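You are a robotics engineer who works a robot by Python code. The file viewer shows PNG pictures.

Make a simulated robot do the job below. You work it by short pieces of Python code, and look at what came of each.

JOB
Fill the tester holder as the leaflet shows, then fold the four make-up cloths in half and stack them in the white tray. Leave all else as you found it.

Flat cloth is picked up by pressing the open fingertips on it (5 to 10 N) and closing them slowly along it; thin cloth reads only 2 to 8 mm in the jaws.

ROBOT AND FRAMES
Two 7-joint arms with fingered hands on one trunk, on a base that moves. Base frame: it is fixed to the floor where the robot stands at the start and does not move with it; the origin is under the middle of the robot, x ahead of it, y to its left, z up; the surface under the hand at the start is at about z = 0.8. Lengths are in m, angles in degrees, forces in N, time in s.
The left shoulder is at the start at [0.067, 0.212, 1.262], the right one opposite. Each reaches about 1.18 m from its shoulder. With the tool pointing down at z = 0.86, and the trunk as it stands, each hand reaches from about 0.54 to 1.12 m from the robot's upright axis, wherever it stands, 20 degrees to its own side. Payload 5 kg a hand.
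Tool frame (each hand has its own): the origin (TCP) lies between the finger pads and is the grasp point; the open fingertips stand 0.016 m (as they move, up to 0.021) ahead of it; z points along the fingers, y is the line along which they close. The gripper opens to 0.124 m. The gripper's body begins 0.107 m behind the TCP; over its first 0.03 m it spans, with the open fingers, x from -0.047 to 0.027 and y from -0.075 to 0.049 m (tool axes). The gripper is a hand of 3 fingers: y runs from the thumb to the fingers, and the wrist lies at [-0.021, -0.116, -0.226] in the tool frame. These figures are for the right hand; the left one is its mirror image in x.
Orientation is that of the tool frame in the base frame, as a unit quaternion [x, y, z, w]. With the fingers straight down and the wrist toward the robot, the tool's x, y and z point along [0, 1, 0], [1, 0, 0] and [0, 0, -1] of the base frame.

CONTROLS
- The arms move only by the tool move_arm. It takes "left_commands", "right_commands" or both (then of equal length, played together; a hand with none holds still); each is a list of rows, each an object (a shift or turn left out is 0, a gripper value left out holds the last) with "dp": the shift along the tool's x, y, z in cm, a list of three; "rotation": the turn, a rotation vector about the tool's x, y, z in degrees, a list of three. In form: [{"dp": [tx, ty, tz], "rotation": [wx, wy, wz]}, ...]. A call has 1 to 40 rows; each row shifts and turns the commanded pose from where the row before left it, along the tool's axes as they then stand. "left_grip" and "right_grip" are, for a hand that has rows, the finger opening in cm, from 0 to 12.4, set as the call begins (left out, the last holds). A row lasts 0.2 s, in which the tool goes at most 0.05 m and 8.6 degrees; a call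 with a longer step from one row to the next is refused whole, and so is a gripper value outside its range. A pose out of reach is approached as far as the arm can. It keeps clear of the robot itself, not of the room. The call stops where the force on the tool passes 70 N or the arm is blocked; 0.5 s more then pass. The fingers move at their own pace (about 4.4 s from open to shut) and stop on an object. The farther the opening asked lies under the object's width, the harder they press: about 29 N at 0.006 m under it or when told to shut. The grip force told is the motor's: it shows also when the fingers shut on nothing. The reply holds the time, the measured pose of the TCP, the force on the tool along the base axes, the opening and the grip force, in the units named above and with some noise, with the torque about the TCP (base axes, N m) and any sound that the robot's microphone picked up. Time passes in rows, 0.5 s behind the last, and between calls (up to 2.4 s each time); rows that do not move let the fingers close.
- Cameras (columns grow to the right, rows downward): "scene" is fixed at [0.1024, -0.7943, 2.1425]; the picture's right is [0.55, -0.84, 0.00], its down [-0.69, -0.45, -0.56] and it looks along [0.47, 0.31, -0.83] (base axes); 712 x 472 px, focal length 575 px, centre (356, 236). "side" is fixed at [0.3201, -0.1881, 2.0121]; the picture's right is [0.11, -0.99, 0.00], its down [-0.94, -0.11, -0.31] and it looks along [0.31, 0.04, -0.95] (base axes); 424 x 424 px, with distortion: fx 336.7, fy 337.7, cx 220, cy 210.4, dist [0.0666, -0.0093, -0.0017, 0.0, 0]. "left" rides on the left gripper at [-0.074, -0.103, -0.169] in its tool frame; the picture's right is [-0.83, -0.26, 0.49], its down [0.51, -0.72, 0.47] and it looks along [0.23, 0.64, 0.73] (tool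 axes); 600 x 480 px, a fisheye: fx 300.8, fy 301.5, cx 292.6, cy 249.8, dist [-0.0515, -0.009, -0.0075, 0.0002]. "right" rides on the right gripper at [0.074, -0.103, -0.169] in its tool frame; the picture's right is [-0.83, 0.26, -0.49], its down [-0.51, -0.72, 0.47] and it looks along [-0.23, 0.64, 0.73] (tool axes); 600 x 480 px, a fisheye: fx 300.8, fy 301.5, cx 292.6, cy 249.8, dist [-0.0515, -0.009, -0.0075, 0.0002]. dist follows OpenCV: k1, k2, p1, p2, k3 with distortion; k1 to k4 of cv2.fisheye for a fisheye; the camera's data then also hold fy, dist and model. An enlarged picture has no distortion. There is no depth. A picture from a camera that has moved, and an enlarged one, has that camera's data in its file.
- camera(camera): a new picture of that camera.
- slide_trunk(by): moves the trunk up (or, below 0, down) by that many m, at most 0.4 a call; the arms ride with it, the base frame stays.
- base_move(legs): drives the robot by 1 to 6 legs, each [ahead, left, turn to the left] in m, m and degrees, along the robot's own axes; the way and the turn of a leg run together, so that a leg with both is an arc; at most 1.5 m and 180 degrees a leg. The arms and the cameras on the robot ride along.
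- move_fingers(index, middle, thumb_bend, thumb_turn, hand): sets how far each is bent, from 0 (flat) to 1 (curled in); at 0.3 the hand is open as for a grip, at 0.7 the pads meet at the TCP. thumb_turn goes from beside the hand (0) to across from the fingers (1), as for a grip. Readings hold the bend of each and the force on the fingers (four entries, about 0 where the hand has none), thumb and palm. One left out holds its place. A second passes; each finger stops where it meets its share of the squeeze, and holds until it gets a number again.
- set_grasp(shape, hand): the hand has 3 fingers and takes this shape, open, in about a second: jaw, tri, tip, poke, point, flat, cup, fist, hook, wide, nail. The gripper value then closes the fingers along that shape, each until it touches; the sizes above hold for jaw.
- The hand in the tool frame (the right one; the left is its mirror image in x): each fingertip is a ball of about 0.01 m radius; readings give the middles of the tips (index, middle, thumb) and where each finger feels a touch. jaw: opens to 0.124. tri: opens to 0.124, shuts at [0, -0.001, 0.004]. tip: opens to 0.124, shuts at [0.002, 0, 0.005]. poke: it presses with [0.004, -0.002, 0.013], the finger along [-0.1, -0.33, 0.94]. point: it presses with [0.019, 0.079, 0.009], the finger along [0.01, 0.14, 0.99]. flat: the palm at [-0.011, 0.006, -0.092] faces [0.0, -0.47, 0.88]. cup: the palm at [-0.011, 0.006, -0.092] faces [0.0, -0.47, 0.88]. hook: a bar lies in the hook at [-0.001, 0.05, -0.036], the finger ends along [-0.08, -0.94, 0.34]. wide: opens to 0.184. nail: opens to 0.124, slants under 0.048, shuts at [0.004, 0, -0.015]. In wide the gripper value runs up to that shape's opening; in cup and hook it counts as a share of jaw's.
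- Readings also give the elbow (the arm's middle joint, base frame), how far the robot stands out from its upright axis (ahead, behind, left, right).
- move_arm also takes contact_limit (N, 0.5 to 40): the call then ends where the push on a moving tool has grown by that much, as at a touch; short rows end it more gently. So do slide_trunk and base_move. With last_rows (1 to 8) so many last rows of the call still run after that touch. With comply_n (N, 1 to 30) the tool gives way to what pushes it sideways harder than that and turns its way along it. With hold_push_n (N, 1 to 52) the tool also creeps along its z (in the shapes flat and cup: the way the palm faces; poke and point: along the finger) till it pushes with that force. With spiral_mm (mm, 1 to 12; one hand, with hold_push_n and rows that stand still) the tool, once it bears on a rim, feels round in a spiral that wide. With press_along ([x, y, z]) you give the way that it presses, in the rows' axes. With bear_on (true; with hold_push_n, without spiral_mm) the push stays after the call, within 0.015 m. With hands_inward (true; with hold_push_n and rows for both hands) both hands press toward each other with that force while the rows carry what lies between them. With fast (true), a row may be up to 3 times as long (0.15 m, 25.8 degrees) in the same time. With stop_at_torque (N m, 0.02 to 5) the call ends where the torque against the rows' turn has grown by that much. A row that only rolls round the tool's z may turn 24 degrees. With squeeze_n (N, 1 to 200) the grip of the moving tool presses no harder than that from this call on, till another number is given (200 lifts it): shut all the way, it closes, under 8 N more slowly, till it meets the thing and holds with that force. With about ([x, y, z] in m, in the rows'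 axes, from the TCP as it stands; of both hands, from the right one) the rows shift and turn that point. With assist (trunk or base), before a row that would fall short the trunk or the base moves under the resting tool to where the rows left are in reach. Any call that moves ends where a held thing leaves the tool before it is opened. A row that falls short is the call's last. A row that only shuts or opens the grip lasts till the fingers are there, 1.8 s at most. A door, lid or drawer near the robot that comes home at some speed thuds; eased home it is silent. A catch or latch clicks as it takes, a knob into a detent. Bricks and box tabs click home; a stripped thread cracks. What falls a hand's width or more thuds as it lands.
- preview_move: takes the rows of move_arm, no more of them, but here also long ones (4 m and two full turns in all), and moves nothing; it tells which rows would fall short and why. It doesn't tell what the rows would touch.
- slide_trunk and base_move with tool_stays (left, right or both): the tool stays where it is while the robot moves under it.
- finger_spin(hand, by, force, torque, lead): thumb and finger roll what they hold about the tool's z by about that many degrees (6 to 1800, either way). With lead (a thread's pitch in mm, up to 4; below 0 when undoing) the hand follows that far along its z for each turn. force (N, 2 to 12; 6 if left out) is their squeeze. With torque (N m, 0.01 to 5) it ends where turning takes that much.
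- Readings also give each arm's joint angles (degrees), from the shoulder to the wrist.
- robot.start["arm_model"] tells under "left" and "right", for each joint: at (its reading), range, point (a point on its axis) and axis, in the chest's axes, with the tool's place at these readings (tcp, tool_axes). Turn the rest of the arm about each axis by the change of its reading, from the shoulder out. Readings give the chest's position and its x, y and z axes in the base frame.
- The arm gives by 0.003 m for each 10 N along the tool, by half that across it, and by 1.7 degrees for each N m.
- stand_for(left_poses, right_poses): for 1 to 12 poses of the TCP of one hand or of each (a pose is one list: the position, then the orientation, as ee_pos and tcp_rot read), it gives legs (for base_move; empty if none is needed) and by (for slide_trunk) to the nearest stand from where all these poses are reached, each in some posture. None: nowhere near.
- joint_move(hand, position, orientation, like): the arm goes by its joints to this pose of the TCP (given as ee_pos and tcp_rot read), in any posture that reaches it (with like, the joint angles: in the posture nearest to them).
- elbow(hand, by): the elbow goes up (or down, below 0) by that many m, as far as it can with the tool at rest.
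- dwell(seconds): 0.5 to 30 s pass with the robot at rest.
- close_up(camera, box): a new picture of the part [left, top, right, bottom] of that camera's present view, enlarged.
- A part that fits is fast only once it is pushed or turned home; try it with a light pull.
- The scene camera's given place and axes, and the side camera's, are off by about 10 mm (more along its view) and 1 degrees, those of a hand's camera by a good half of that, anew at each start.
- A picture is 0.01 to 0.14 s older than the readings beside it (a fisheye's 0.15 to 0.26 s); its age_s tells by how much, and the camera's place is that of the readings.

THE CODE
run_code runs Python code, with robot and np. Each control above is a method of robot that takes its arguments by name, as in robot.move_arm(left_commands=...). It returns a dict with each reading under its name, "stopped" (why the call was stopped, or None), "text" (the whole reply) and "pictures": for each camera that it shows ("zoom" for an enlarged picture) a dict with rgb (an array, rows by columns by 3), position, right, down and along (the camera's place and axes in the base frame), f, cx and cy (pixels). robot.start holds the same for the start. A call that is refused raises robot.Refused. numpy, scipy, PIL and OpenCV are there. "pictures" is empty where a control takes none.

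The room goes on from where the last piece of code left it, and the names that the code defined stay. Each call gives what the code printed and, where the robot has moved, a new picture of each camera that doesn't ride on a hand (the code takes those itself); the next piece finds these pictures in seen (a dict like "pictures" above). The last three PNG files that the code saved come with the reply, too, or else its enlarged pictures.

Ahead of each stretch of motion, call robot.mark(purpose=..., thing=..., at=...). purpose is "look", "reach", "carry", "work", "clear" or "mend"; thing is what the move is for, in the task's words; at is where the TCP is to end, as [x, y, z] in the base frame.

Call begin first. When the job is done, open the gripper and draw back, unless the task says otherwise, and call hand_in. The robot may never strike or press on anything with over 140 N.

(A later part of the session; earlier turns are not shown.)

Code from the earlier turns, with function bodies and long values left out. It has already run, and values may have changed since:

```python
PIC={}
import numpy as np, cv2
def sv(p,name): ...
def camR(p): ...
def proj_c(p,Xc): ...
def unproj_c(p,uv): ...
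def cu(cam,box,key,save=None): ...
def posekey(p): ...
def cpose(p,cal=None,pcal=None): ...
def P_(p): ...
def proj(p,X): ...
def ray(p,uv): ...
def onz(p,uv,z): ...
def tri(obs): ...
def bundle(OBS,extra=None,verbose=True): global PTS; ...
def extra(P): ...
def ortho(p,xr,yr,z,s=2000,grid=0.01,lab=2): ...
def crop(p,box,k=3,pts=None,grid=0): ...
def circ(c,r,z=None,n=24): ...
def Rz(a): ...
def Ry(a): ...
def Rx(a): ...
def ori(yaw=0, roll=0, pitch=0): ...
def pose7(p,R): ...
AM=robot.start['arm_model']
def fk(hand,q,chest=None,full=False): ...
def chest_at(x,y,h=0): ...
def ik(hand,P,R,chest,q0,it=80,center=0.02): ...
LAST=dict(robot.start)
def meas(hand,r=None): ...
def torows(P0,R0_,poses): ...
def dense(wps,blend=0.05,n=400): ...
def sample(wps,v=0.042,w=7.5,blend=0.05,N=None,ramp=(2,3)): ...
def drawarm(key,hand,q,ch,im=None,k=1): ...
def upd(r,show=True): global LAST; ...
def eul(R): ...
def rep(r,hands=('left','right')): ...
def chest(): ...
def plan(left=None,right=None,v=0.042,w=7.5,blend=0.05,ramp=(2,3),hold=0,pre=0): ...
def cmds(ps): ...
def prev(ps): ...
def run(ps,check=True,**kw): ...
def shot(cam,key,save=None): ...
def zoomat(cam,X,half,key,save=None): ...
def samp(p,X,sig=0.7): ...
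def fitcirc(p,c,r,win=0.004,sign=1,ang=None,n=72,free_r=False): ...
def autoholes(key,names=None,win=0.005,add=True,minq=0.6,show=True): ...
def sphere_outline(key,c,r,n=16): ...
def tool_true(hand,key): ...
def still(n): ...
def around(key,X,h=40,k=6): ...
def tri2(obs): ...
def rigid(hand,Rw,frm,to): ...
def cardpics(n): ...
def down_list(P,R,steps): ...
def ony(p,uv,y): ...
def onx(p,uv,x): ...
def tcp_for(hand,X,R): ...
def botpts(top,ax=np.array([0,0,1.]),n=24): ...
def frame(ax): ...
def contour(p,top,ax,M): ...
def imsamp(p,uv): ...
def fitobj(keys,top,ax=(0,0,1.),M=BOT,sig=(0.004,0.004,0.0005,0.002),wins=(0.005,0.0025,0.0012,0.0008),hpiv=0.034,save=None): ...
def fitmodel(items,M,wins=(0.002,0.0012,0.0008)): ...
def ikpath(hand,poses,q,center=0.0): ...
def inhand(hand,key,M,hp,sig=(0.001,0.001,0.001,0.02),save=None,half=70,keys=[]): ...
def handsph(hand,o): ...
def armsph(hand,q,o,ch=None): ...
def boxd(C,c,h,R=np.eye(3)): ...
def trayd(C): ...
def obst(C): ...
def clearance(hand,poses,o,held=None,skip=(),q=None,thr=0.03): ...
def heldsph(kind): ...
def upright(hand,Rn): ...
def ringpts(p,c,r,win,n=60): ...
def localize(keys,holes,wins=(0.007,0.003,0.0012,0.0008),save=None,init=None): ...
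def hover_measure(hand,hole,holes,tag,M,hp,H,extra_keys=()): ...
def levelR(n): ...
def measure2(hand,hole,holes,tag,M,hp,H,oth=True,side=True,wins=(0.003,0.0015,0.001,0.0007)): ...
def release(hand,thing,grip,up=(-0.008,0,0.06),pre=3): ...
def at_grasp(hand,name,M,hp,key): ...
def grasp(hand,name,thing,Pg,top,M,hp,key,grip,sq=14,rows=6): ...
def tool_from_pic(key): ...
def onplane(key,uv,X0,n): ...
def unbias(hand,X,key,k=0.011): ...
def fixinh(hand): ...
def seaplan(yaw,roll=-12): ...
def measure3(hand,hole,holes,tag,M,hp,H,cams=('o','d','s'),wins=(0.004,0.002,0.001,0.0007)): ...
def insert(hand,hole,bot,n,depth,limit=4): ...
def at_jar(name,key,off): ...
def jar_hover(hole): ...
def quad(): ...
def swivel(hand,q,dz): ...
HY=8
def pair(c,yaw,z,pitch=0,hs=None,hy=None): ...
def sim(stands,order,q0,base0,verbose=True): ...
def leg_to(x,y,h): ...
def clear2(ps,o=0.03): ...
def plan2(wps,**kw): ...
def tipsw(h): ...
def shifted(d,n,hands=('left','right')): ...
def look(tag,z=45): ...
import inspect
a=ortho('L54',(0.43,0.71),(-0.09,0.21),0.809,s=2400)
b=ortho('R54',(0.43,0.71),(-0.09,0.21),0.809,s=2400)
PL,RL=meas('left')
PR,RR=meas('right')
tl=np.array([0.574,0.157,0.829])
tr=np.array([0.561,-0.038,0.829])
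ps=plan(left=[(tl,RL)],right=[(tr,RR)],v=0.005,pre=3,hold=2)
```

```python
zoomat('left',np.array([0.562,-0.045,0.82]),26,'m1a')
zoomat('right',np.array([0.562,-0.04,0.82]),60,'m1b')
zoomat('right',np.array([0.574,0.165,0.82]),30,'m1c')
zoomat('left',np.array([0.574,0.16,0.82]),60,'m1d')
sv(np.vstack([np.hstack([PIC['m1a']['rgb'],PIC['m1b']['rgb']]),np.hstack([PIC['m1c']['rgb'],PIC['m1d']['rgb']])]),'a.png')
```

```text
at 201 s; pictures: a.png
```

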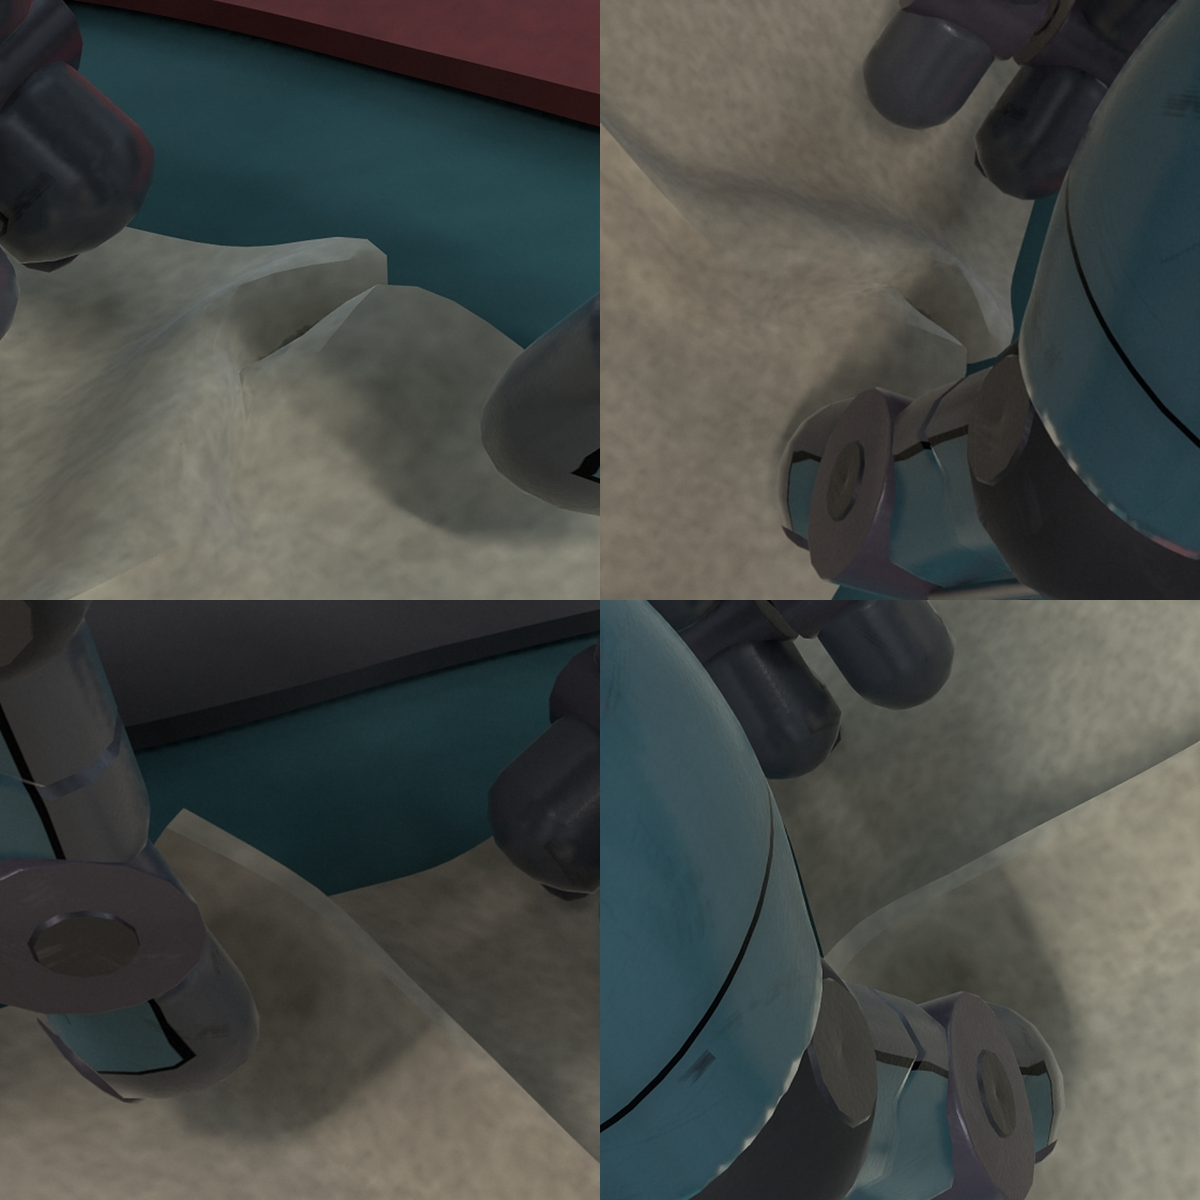

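```python
robot.mark(purpose='mend',thing='beige make-up cloth',at=[0.574,0.157,0.819])
r1=run(still(6),check=False,hold_push_n=6)
print(LAST['left_fingertips'],LAST['right_fingertips'])
r2=run(still(16),check=False,hold_push_n=6,left_grip=0,right_grip=0,squeeze_n=7)
print(LAST['left_fingertips'],LAST['right_fingertips'])
look('m2')
```

```text
Traceback (most recent call last):
  File "code108", line 2, in <module>
    r1=run(still(6),check=False,hold_push_n=6)
AttributeError: 'list' object has no attribute 'items'
at 201 s; pictures: none, as the robot has not moved
```

```python
print(still(1))
r1=robot.move_arm(left_commands=still(6),right_commands=still(6),hold_push_n=6); upd(r1)
print(LAST['left_fingertips'],LAST['right_fingertips'])
r2=robot.move_arm(left_commands=still(16),right_commands=still(16),hold_push_n=6,left_grip=0,right_grip=0,squeeze_n=7); upd(r2)
print(LAST['left_fingertips'],LAST['right_fingertips'])
look('m2')
```

```text
[{'dp': [0, 0, 0], 'rotation': [0, 0, 0]}]
t 203.1 stopped None base [-0.0192, -0.1982, 15.0] chest [0.0274, -0.1882, 1.2683]
  left [0.5742 0.1571 0.8191] [-9.5 -0.1  0.1] F [0.3, 0.6, 5.8] T [0.0, 0.09, 0.03] open 0.0493 gf 0.0 elb [0.0731, 0.388, 0.9612] q [ 51  46 -36 116  41 -69  21]
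  right [ 0.5611 -0.0382  0.8188] [ 6.3 -0.  -0.2] F [1.6, 0.7, 4.7] T [-0.27, 0.09, 0.01] open 0.0495 gf 0.1 elb [0.5281, -0.5059, 1.0789] q [ 90  32 -92 121  27 -93  98]
  > left_mean force: [0.46, 0.06, 2.35]
  > right_mean force: [1.23, 1.05, 1.78]
  > left joints allow a turn about the tool's z of: [200.0, -70.0]
  > right joints allow a turn about the tool's z of: [70.0, -260.0]
[[-0.0086, 0.0338, 0.0053], [0.0166, 0.0342, 0.0056], [-0.0001, -0.0365, 0.0039]] [[0.0087, 0.0356, 0.0049], [-0.0166, 0.0348, 0.0043], [-0.0001, -0.0363, 0.0041]]
t 209.1 stopped None base [-0.0192, -0.1982, 15.0] chest [0.0276, -0.188, 1.2682]
  left [0.5745 0.1568 0.8194] [-9.7 -0.2 -0.1] F [0.7, -0.2, 6.4] T [-0.02, 0.04, 0.0] open 0.0027 gf 7.2 elb [0.073, 0.3879, 0.9599] q [ 51  46 -36 116  41 -69  21]
  right [ 0.562  -0.0381  0.8175] [ 6.3 -0.  -0.3] F [3.0, 1.5, 5.0] T [-0.26, -0.01, -0.03] open 0.0247 gf 7.1 elb [0.528, -0.507, 1.0772] q [ 90  32 -92 121  26 -93  98]
  > left_mean force: [1.27, -0.18, 5.94]
  > right_mean force: [3.46, 1.31, 5.62]
  > left joints allow a turn about the tool's z of: [200.0, -70.0]
  > right joints allow a turn about the tool's z of: [70.0, -260.0]
[[-0.0084, 0.0174, 0.005], [0.0146, 0.0155, 0.0046], [0.0, -0.0096, 0.0043]] [[0.0095, 0.0285, 0.0034], [-0.0154, 0.0257, 0.0044], [0.0009, -0.0082, 0.0018]]
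at 209 s; pictures: scene, side, b.png, a.png
```

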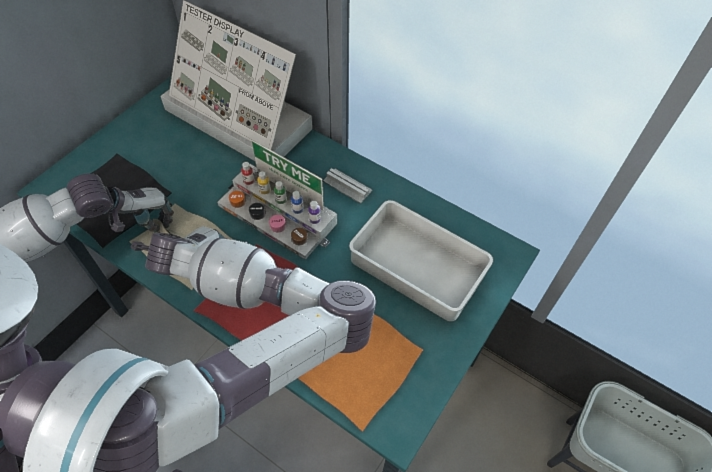

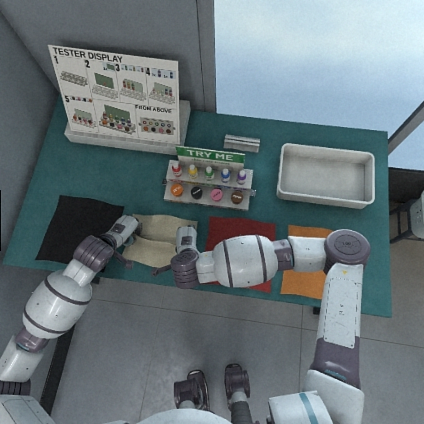

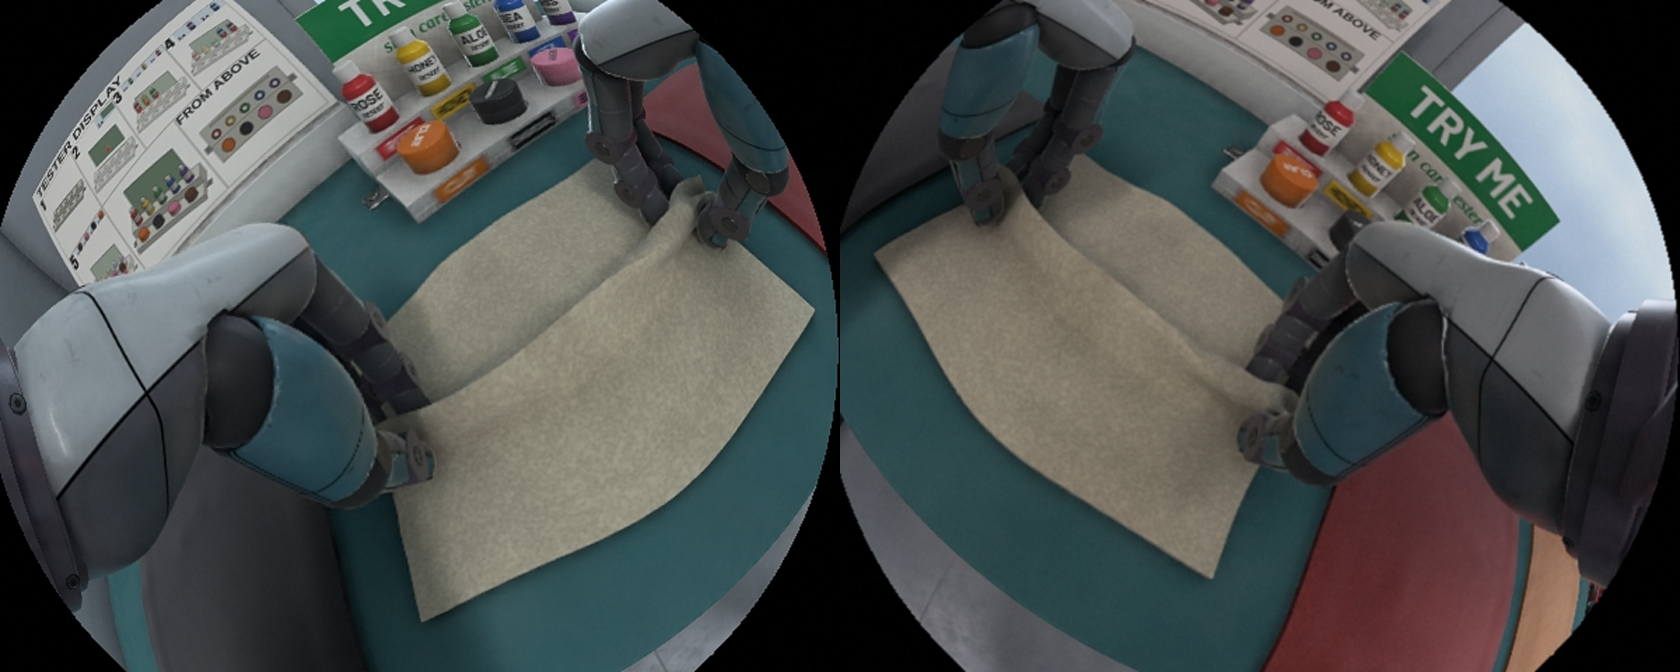

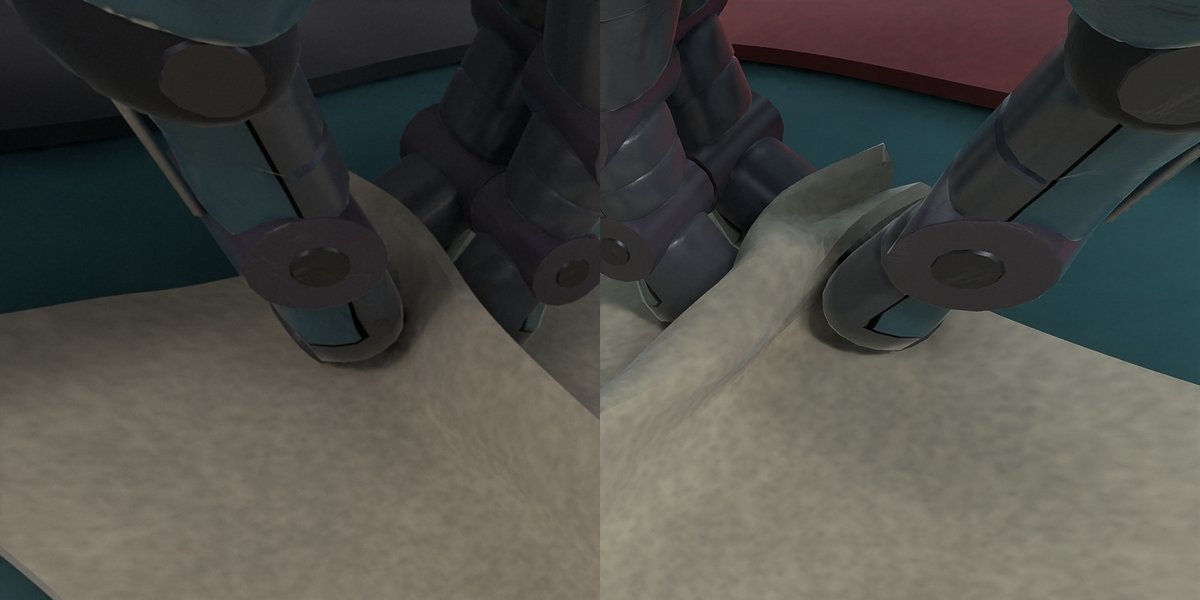

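```python
r3=robot.move_arm(left_commands=still(7),right_commands=still(7),hold_push_n=5,left_grip=0,right_grip=0,squeeze_n=14); upd(r3)
print(LAST['left_fingertips'],LAST['right_fingertips'])
look('m3')
```

```text
t 210.7 stopped None base [-0.0192, -0.1982, 15.0] chest [0.0276, -0.188, 1.2682]
  left [0.5739 0.1567 0.8194] [-9.7 -0.1 -0.1] F [0.9, 0.1, 4.3] T [0.01, 0.04, 0.01] open 0.0037 gf 14.2 elb [0.0719, 0.388, 0.96] q [ 51  47 -36 116  41 -69  21]
  right [ 0.5621 -0.0383  0.8176] [ 6.3 -0.  -0.3] F [3.4, 2.1, 5.2] T [-0.29, 0.01, 0.01] open 0.0197 gf 14.3 elb [0.528, -0.507, 1.0772] q [ 90  32 -92 121  26 -93  98]
  > left_mean force: [0.64, -0.3, 5.01]
  > right_mean force: [3.37, 2.25, 5.02]
  > left joints allow a turn about the tool's z of: [200.0, -70.0]
  > right joints allow a turn about the tool's z of: [70.0, -260.0]
[[-0.0086, 0.0161, 0.0044], [0.0166, 0.0154, 0.0047], [-0.0001, -0.0084, 0.0044]] [[0.009, 0.0233, 0.0044], [-0.015, 0.0245, 0.0044], [0.001, -0.0034, 0.0002]]
at 211 s; pictures: scene, side, b.png, a.png
```

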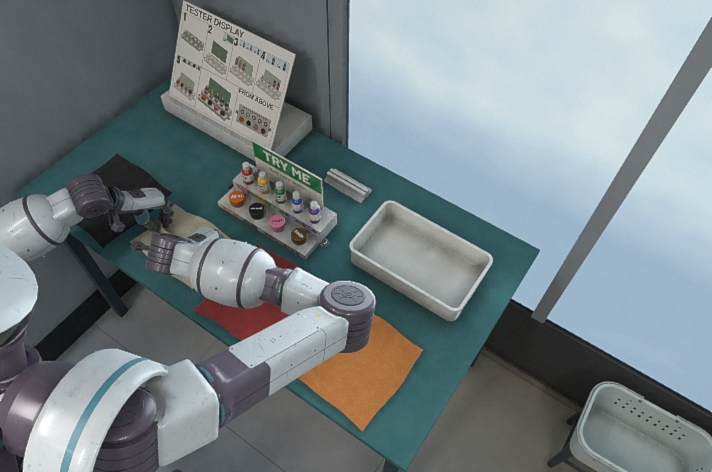

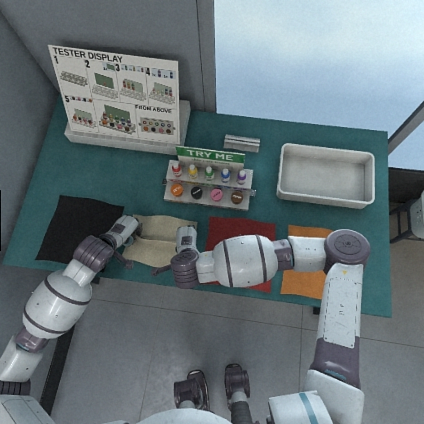

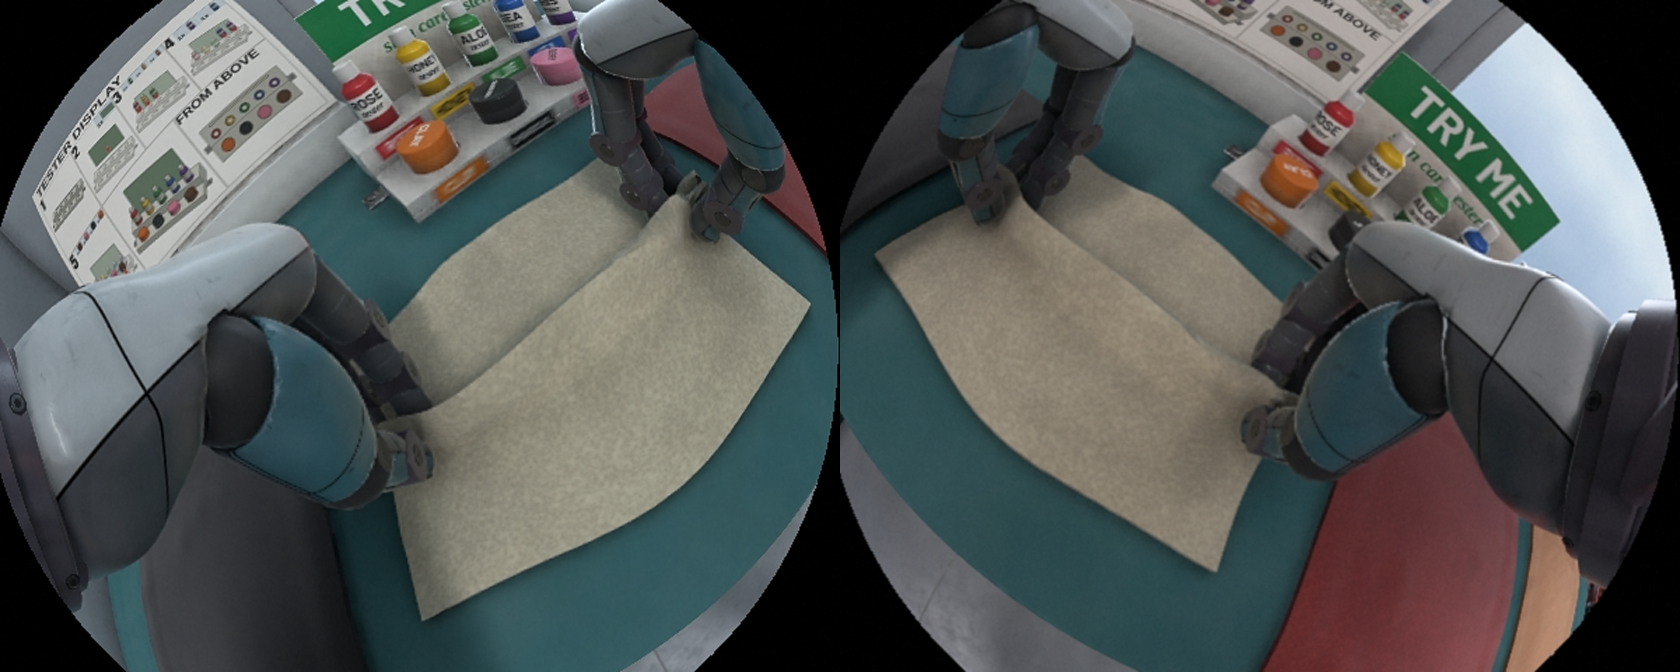

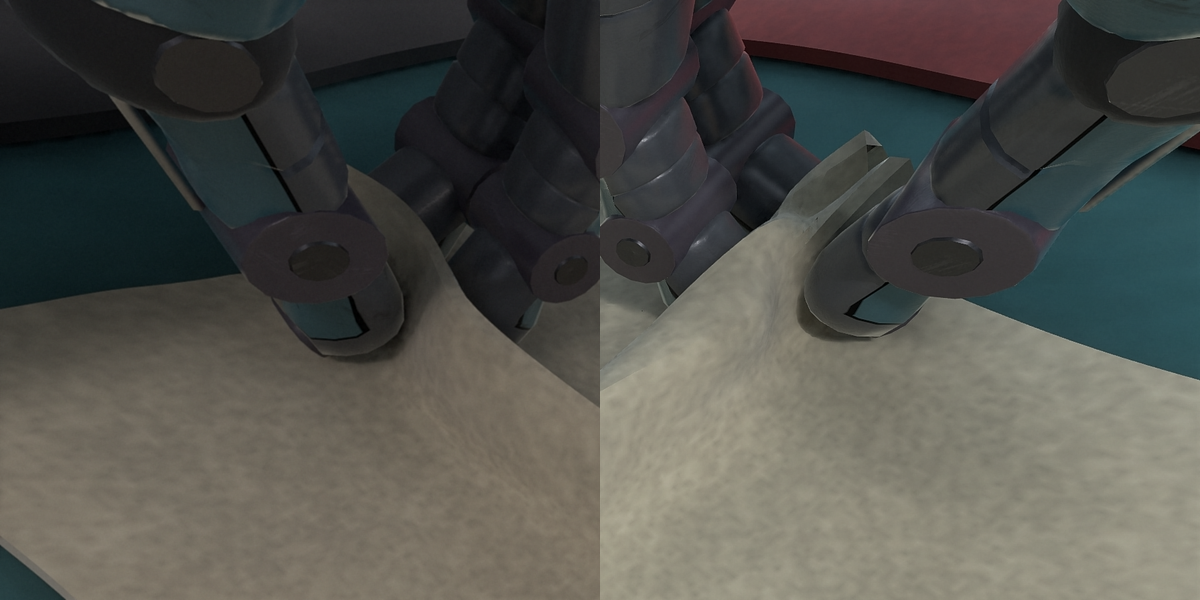

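```python
robot.mark(purpose='carry',thing='beige make-up cloth',at=[0.574,0.157,0.88])
def uprows(steps): return [{'dp':[0,0,-s*100],'rotation':[0,0,0]} for s in steps]
st=[0.001,0.001,0.001,0.002,0.003,0.005,0.008,0.012,0.014,0.012,0,0]
r4=robot.move_arm(left_commands=uprows(st),right_commands=uprows(st),left_grip=0,right_grip=0); upd(r4)
print(LAST['left_fingertips'],LAST['right_fingertips'])
look('m4')
```

```text
t 213.3 stopped None base [-0.0192, -0.1982, 15.0] chest [0.0281, -0.1878, 1.2686]
  left [0.5741 0.1573 0.8754] [-9.7 -0.2 -0. ] F [0.3, -0.3, -0.4] T [-0.01, 0.02, 0.01] open 0.0039 gf 14.3 elb [0.0881, 0.3971, 0.978] q [ 54  47 -34 119  44 -74  22]
  right [ 0.5613 -0.0379  0.8744] [6.3 0.  0. ] F [1.0, 1.3, 0.4] T [-0.3, 0.14, -0.04] open 0.0172 gf 14.2 elb [0.5382, -0.5061, 1.1031] q [ 94  32 -89 124  32 -97  97]
  > left_mean force: [0.38, -0.23, 0.17]
  > right_mean force: [0.92, 1.28, 0.57]
  > left joints allow a turn about the tool's z of: [210.0, -70.0]
  > right joints allow a turn about the tool's z of: [70.0, -260.0]
[[-0.0091, 0.0167, 0.0039], [0.0166, 0.0154, 0.0047], [-0.0001, -0.0084, 0.0044]] [[0.007, 0.0228, 0.0037], [-0.016, 0.0214, 0.0043], [0.0011, -0.0031, 0.0009]]
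at 213 s; pictures: scene, side, b.png, a.png
```

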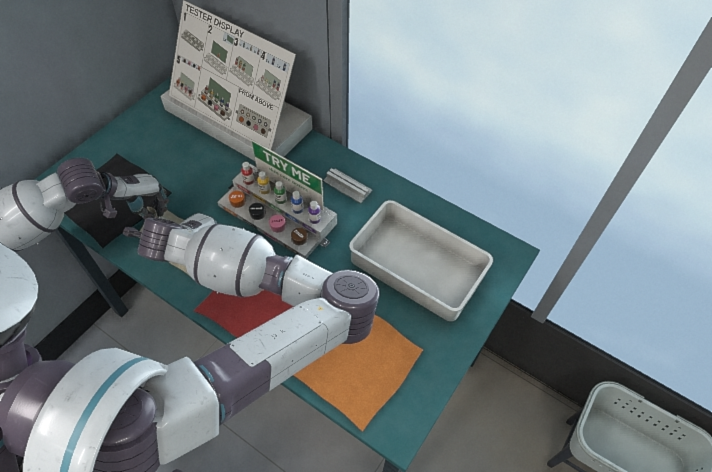

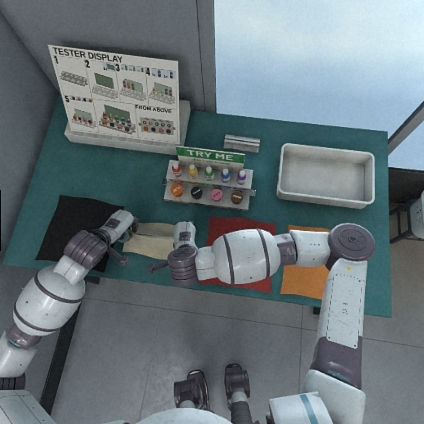

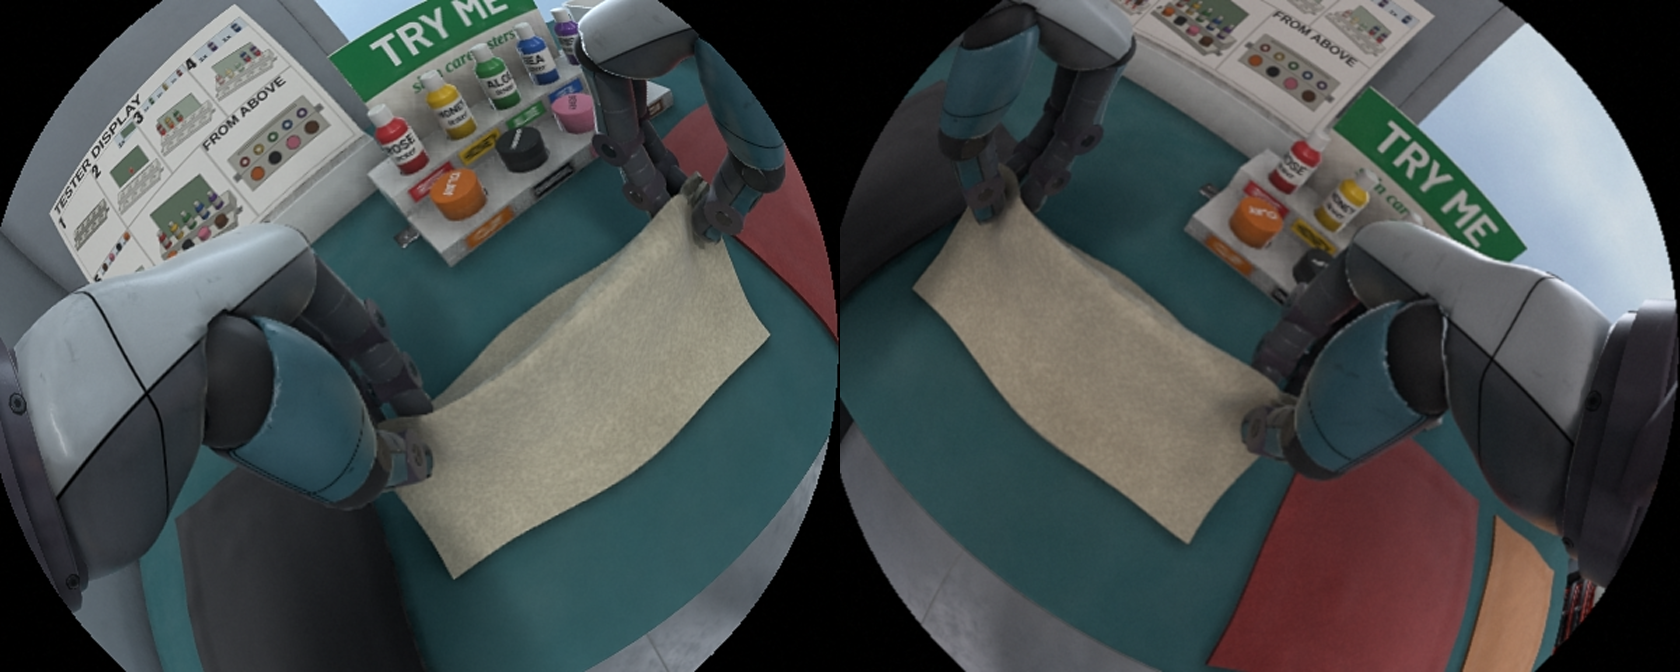

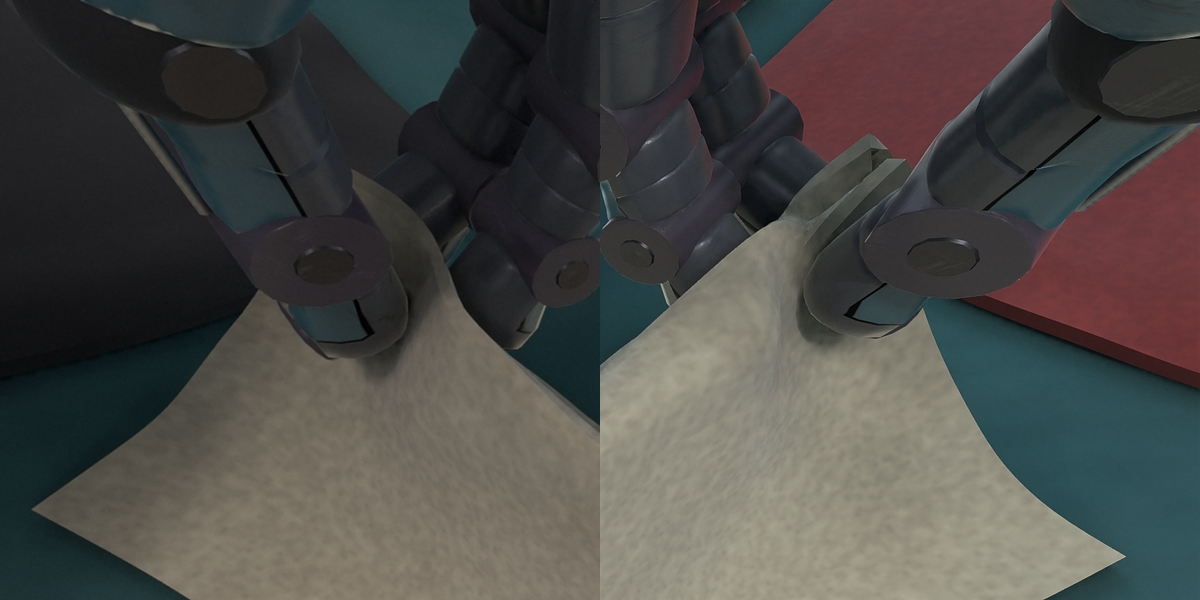

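```python
robot.mark(purpose='carry',thing='beige make-up cloth',at=[0.574,0.157,1.02])
PL,RL=meas('left'); PR,RR=meas('right')
ps=plan(left=[(np.array([PL[0],PL[1],1.02]),RL)],right=[(np.array([PR[0],PR[1],1.02]),RR)],v=0.025,hold=2)
r=run(ps)
look('m5')
zoomat('scene',np.array([0.57,0.06,0.96]),70,'m5c','c.png')
```

```text
preview 11 rows: every row is in reach
t 215.8 stopped None base [-0.0192, -0.1982, 15.0] chest [0.0282, -0.1877, 1.2689]
  left [0.5744 0.1579 1.0198] [-9.7 -0.1  0.1] F [0.3, -0.3, -0.2] T [-0.03, 0.04, -0.01] open 0.0039 gf 13.6 elb [0.143, 0.411, 1.0259] q [ 67  47 -31 123  54 -88  24]
  right [ 0.5607 -0.0376  1.0196] [6.3 0.  0. ] F [1.0, 1.3, 0.3] T [-0.28, 0.14, -0.02] open 0.0172 gf 13.9 elb [0.5629, -0.4968, 1.196] q [ 106   32  -82  128   48 -103   97]
  > left_mean force: [0.45, -0.28, -0.18]
  > right_mean force: [0.87, 1.28, 0.19]
  > left joints allow a turn about the tool's z of: [210.0, -130.0]
  > right joints allow a turn about the tool's z of: [70.0, -260.0]
at 217 s; pictures: scene, side, b.png, a.png, c.png
```

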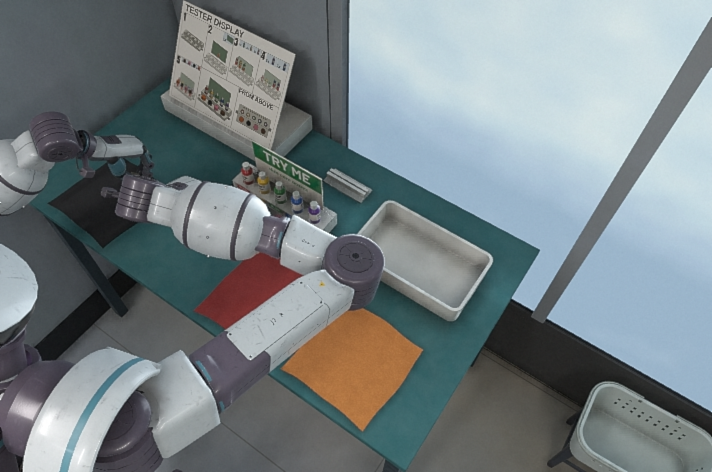

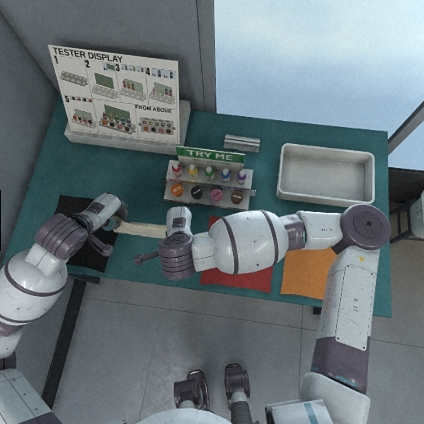

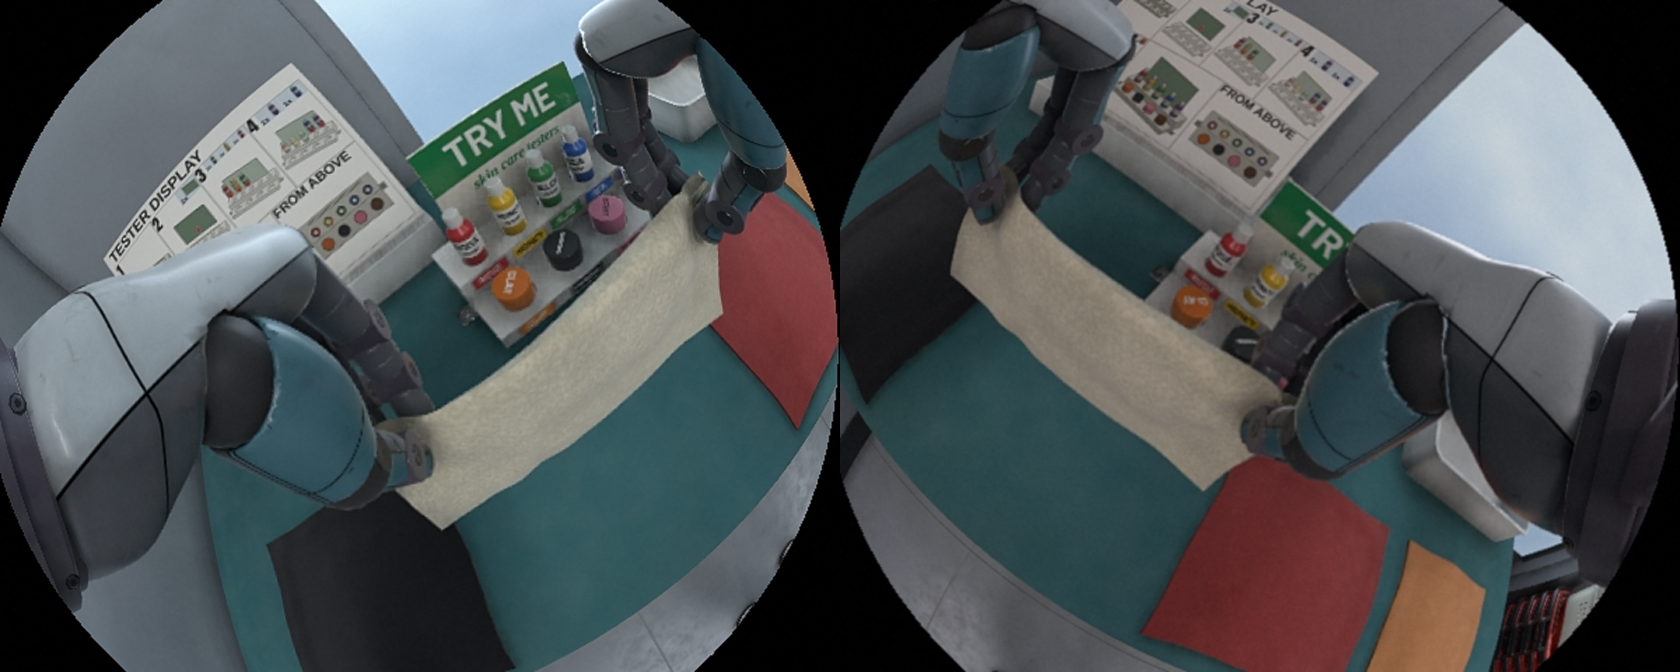

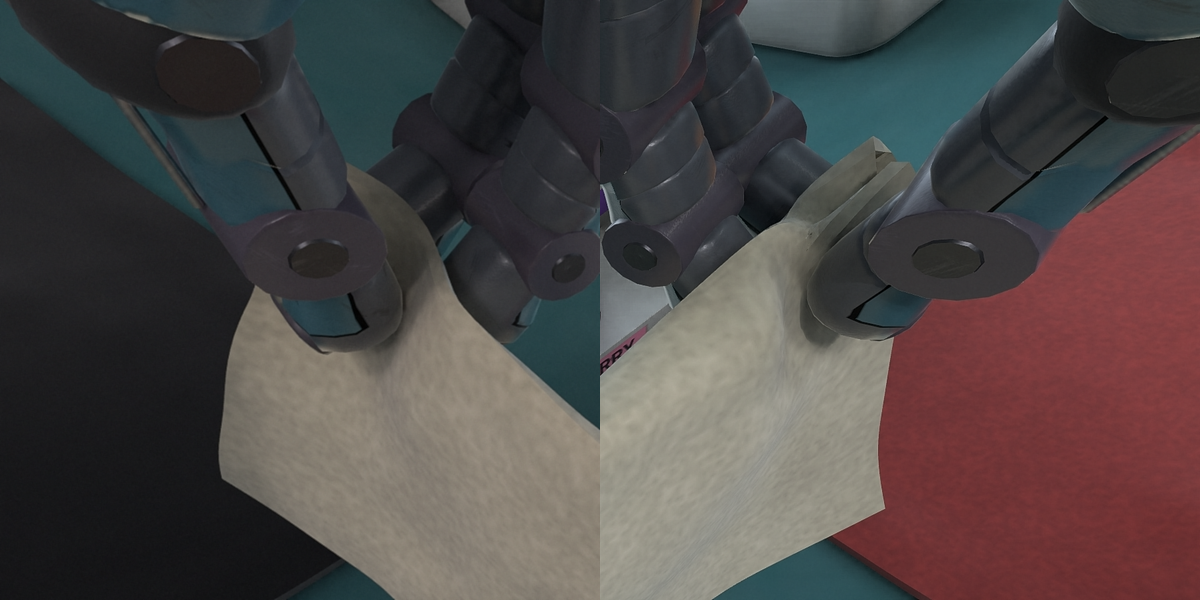

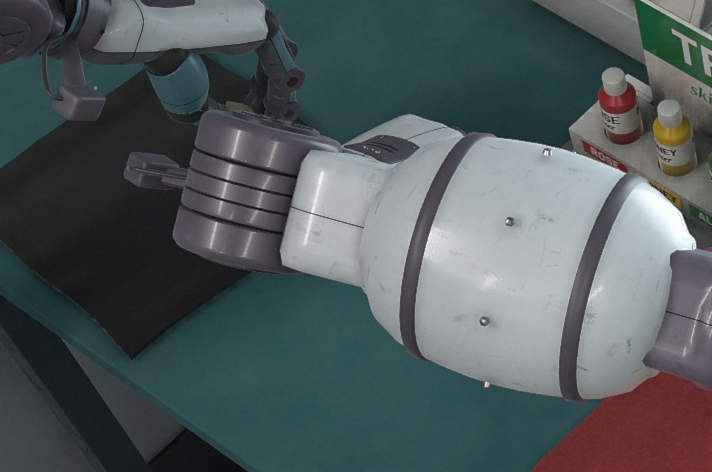

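```python
print(tri([('Lm5',(442/1.4,528/1.4)),('Rm5',(111/1.4,273/1.4))]))
print(tri([('Lm5',(722/1.4,313/1.4)),('Rm5',(362/1.4,490/1.4))]))
zoomat('side',np.array([0.57,0.06,0.97]),55,'m5s','a.png')
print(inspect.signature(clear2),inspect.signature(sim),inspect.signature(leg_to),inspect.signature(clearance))
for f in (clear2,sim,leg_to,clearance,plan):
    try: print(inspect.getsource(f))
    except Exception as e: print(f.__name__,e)
```

```text
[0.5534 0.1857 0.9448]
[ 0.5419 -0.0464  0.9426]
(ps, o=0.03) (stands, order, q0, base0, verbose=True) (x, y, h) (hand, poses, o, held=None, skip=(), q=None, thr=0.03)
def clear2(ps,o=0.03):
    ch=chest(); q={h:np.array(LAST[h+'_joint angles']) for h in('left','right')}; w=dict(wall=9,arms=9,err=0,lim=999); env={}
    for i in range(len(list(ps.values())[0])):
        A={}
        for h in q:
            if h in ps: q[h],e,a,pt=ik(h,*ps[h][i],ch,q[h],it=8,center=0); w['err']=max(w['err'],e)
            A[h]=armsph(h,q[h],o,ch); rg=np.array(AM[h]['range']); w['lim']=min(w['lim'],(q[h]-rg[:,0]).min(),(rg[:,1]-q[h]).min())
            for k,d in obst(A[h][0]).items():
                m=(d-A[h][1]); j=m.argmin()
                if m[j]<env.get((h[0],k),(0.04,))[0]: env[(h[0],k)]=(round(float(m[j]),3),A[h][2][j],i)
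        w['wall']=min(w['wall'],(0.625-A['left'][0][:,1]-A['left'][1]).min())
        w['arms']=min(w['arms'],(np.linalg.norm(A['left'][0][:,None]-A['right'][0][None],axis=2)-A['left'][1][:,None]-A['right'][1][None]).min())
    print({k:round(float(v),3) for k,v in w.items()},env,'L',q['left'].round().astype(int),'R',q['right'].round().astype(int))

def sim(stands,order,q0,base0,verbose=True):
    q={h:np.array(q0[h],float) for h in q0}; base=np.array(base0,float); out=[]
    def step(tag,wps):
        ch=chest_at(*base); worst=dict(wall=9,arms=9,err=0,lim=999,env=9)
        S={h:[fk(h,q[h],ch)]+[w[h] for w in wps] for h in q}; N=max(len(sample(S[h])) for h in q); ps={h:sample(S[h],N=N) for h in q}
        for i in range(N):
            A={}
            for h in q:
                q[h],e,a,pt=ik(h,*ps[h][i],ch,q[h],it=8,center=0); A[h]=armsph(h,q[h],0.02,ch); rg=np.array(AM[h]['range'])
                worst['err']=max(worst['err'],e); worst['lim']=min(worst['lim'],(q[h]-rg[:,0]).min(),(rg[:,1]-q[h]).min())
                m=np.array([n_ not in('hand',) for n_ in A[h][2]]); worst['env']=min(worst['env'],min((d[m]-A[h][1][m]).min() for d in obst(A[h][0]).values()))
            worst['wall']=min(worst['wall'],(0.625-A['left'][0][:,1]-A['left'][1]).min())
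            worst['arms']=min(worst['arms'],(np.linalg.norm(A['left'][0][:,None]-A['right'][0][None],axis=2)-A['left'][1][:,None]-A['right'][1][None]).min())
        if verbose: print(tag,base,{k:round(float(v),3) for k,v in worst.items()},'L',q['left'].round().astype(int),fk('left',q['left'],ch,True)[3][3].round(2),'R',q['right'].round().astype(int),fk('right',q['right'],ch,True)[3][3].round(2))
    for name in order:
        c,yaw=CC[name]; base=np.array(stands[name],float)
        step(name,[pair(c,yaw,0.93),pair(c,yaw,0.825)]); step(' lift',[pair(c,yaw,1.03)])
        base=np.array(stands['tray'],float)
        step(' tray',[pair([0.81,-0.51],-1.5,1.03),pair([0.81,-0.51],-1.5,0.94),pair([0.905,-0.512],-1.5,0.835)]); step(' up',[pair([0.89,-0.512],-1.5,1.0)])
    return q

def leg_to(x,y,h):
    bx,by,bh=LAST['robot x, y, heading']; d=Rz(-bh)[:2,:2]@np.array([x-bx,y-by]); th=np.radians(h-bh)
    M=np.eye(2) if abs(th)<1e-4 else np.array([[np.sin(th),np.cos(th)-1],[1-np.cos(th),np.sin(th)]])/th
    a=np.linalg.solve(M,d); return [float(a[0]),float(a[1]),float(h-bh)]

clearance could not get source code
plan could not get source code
at 217 s; pictures: a.png
```

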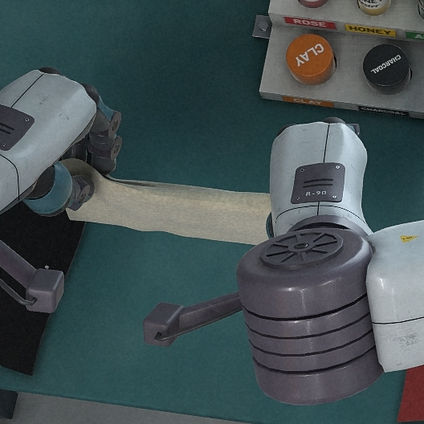

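```python
print(np.round(ori(0,0,15),3)); print(AM['left']['range'],AM['right']['range'])
def simpath(base,wps,q0=None,verbose=True,tag=''):
    q={h:np.array((q0 or {}).get(h,LAST[h+'_joint angles']),float) for h in('left','right')}
    ch=chest_at(*base); worst=dict(wall=9,arms=9,err=0,lim=999,env=9)
    S={h:[fk(h,q[h],ch)]+[w[h] for w in wps] for h in q}; N=max(len(sample(S[h])) for h in q); ps={h:sample(S[h],N=N) for h in q}
    for i in range(N):
        A={}
        for h in q:
            q[h],e,a,pt=ik(h,*ps[h][i],ch,q[h],it=8,center=0); A[h]=armsph(h,q[h],0.02,ch); rg=np.array(AM[h]['range'])
            worst['err']=max(worst['err'],e); worst['lim']=min(worst['lim'],(q[h]-rg[:,0]).min(),(rg[:,1]-q[h]).min())
            m=np.array([n_ not in('hand',) for n_ in A[h][2]]); worst['env']=min(worst['env'],min((d[m]-A[h][1][m]).min() for d in obst(A[h][0]).values()))
        worst['wall']=min(worst['wall'],(0.625-A['left'][0][:,1]-A['left'][1]).min())
        worst['arms']=min(worst['arms'],(np.linalg.norm(A['left'][0][:,None]-A['right'][0][None],axis=2)-A['left'][1][:,None]-A['right'][1][None]).min())
    if verbose: print(tag,base,{k:round(float(v),3) for k,v in worst.items()},'L',q['left'].round().astype(int),fk('left',q['left'],ch,True)[3][3].round(2),'R',q['right'].round().astype(int),fk('right',q['right'],ch,True)[3][3].round(2))
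    return q
sg=1 if ori(0,0,15)[0,2]<0 else -1
print('sign for fingers pointing back',sg)
for base in[(-0.03,-0.35,0),(0.02,-0.35,0),(0.02,-0.38,-3),(0.0,-0.30,-8)]:
  for p in(0,15,22):
    simpath(base,[pair([0.815,-0.51],-1.5,1.01,sg*p*0.5),pair([0.815,-0.51],-1.5,0.895,sg*p),pair([0.885,-0.512],-1.5,0.84,sg*p)],tag='p%d'%p)
```

```text
[[ 0.     0.966 -0.259]
 [ 1.     0.     0.   ]
 [ 0.    -0.259 -0.966]]
[[-66.0, 170.0], [-23.0, 147.0], [-147.0, 147.0], [2.0, 144.0], [-164.0, 164.0], [-115.0, 115.0], [-172.0, 172.0]] [[-66.0, 170.0], [-23.0, 147.0], [-147.0, 147.0], [2.0, 144.0], [-164.0, 164.0], [-115.0, 115.0], [-172.0, 172.0]]
sign for fingers pointing back 1
p0 (-0.03, -0.35, 0) {'wall': 0.367, 'arms': 0.027, 'err': 0.0, 'lim': 13.26, 'env': 0.101} L [ 80   9 -52  69  25 -70  35] [ 0.44 -0.09  1.  ] R [ 97  43 -84  77  56 -49  38] [ 0.39 -0.86  1.15]
p15 (-0.03, -0.35, 0) {'wall': 0.368, 'arms': 0.022, 'err': 0.0, 'lim': 13.282, 'env': 0.114} L [ 87   3 -51  53  35 -78  27] [ 0.47 -0.14  1.05] R [ 99  36 -82  64  70 -62  25] [ 0.43 -0.81  1.15]
p22 (-0.03, -0.35, 0) {'wall': 0.368, 'arms': 0.018, 'err': 0.0, 'lim': 13.291, 'env': 0.112} L [ 91  -1 -51  42  39 -80  23] [ 0.48 -0.17  1.08] R [100  32 -82  56  74 -69  19] [ 0.45 -0.78  1.15]
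p0 (0.02, -0.35, 0) {'wall': 0.368, 'arms': 0.026, 'err': 0.0, 'lim': 13.278, 'env': 0.101} L [ 77  12 -53  79  23 -75  39] [ 0.47 -0.07  0.98] R [ 96  48 -85  87  52 -51  44] [ 0.41 -0.89  1.15]
p15 (0.02, -0.35, 0) {'wall': 0.368, 'arms': 0.021, 'err': 0.0, 'lim': 13.302, 'env': 0.096} L [ 82   7 -52  66  34 -83  33] [ 0.5  -0.11  1.02] R [ 98  42 -83  76  67 -63  31] [ 0.45 -0.85  1.15]
p22 (0.02, -0.35, 0) {'wall': 0.369, 'arms': 0.018, 'err': 0.0, 'lim': 13.313, 'env': 0.09} L [ 85   5 -52  58  39 -87  30] [ 0.51 -0.13  1.04] R [ 99  38 -83  70  72 -69  26] [ 0.47 -0.83  1.15]
p0 (0.02, -0.38, -3) {'wall': 0.415, 'arms': 0.023, 'err': 0.0, 'lim': 13.513, 'env': 0.099} L [ 74  18 -50  83  24 -76  39] [ 0.47 -0.07  0.98] R [ 96  42 -85  86  51 -52  45] [ 0.42 -0.91  1.14]
p15 (0.02, -0.38, -3) {'wall': 0.416, 'arms': 0.018, 'err': 0.0, 'lim': 13.533, 'env': 0.094} L [ 80  14 -50  71  35 -85  33] [ 0.5  -0.11  1.01] R [ 99  36 -84  74  66 -64  33] [ 0.46 -0.86  1.15]
p22 (0.02, -0.38, -3) {'wall': 0.416, 'arms': 0.016, 'err': 0.0, 'lim': 13.541, 'env': 0.088} L [ 83  11 -50  64  39 -88  30] [ 0.52 -0.13  1.03] R [100  32 -83  67  71 -70  28] [ 0.47 -0.84  1.15]
p0 (0.0, -0.3, -8) {'wall': 0.367, 'arms': 0.019, 'err': 0.0, 'lim': 13.599, 'env': 0.101} L [ 76  16 -50  78  22 -76  42] [ 0.49 -0.05  0.99] R [ 97  38 -84  76  58 -48  32] [ 0.38 -0.83  1.14]
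p15 (0.0, -0.3, -8) {'wall': 0.368, 'arms': 0.015, 'err': 0.0, 'lim': 13.605, 'env': 0.091} L [ 82  11 -49  65  33 -84  35] [ 0.51 -0.09  1.02] R [ 99  30 -83  63  71 -62  20] [ 0.42 -0.79  1.15]
p22 (0.0, -0.3, -8) {'wall': 0.369, 'arms': 0.013, 'err': 0.0, 'lim': 13.606, 'env': 0.086} L [ 85   9 -49  57  38 -87  32] [ 0.52 -0.12  1.05] R [101  26 -83  55  75 -68  15] [ 0.44 -0.75  1.15]
at 217 s; pictures: none, as the robot has not moved
```

```python
def Ry_(d):
    a=np.radians(d); return np.array([[np.cos(a),0,np.sin(a)],[0,1,0],[-np.sin(a),0,np.cos(a)]])
print(np.round(Ry_(15)@ori(0),3))
def pr(c,yaw,z,pitch=0,hs=0.098,dl=0,dr=0):
    u=Rz(yaw)@np.array([0,1.,0]); f=Rz(yaw)@np.array([1.,0,0]); C=np.array([c[0],c[1],z]); M=Rz(yaw)@Ry_(pitch)
    return dict(left=(C+u*hs+f*dl,M@ori(-HY)),right=(C-u*hs+f*dr,M@ori(HY)))
robot.mark(purpose='carry',thing='beige make-up cloth',at=[0.82,-0.412,1.0])
upd(robot.base_move(legs=[leg_to(-0.01,-0.35,0)]))
ps=plan2([pr([0.818,-0.51],-1.5,1.0,10,dl=0.003,dr=-0.003)],v=0.035,hold=2)
clear2(ps,0.005); prev(ps)
```

```text
[[ 0.     0.966 -0.259]
 [ 1.     0.     0.   ]
 [ 0.    -0.259 -0.966]]
t 219.3 stopped None base [-0.0096, -0.3516, 0.2] chest [0.0384, -0.3511, 1.2691]
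  left [ 0.6548 -0.1584  1.02  ] [-24.5  -0.1   0.1] F [0.4, -0.3, 0.3] T [0.02, 0.1, 0.01] open 0.0041 gf 13.5 elb [0.304, 0.1978, 1.0261] q [ 67  47 -31 123  54 -88  25]
  right [ 0.5919 -0.3434  1.0196] [-8.5  0.   0. ] F [1.2, 1.1, 0.6] T [-0.27, 0.23, -0.04] open 0.017 gf 13.9 elb [0.475, -0.788, 1.1959] q [ 106   32  -82  128   48 -103   96]
{'wall': 0.367, 'arms': 0.036, 'err': 0.0, 'lim': 12.998} {} L [ 87  11 -48  83  37 -96  38] R [106  50 -78  92  69 -72  37]
preview 15 rows: every row is in reach
at 220 s; pictures: scene, side
```

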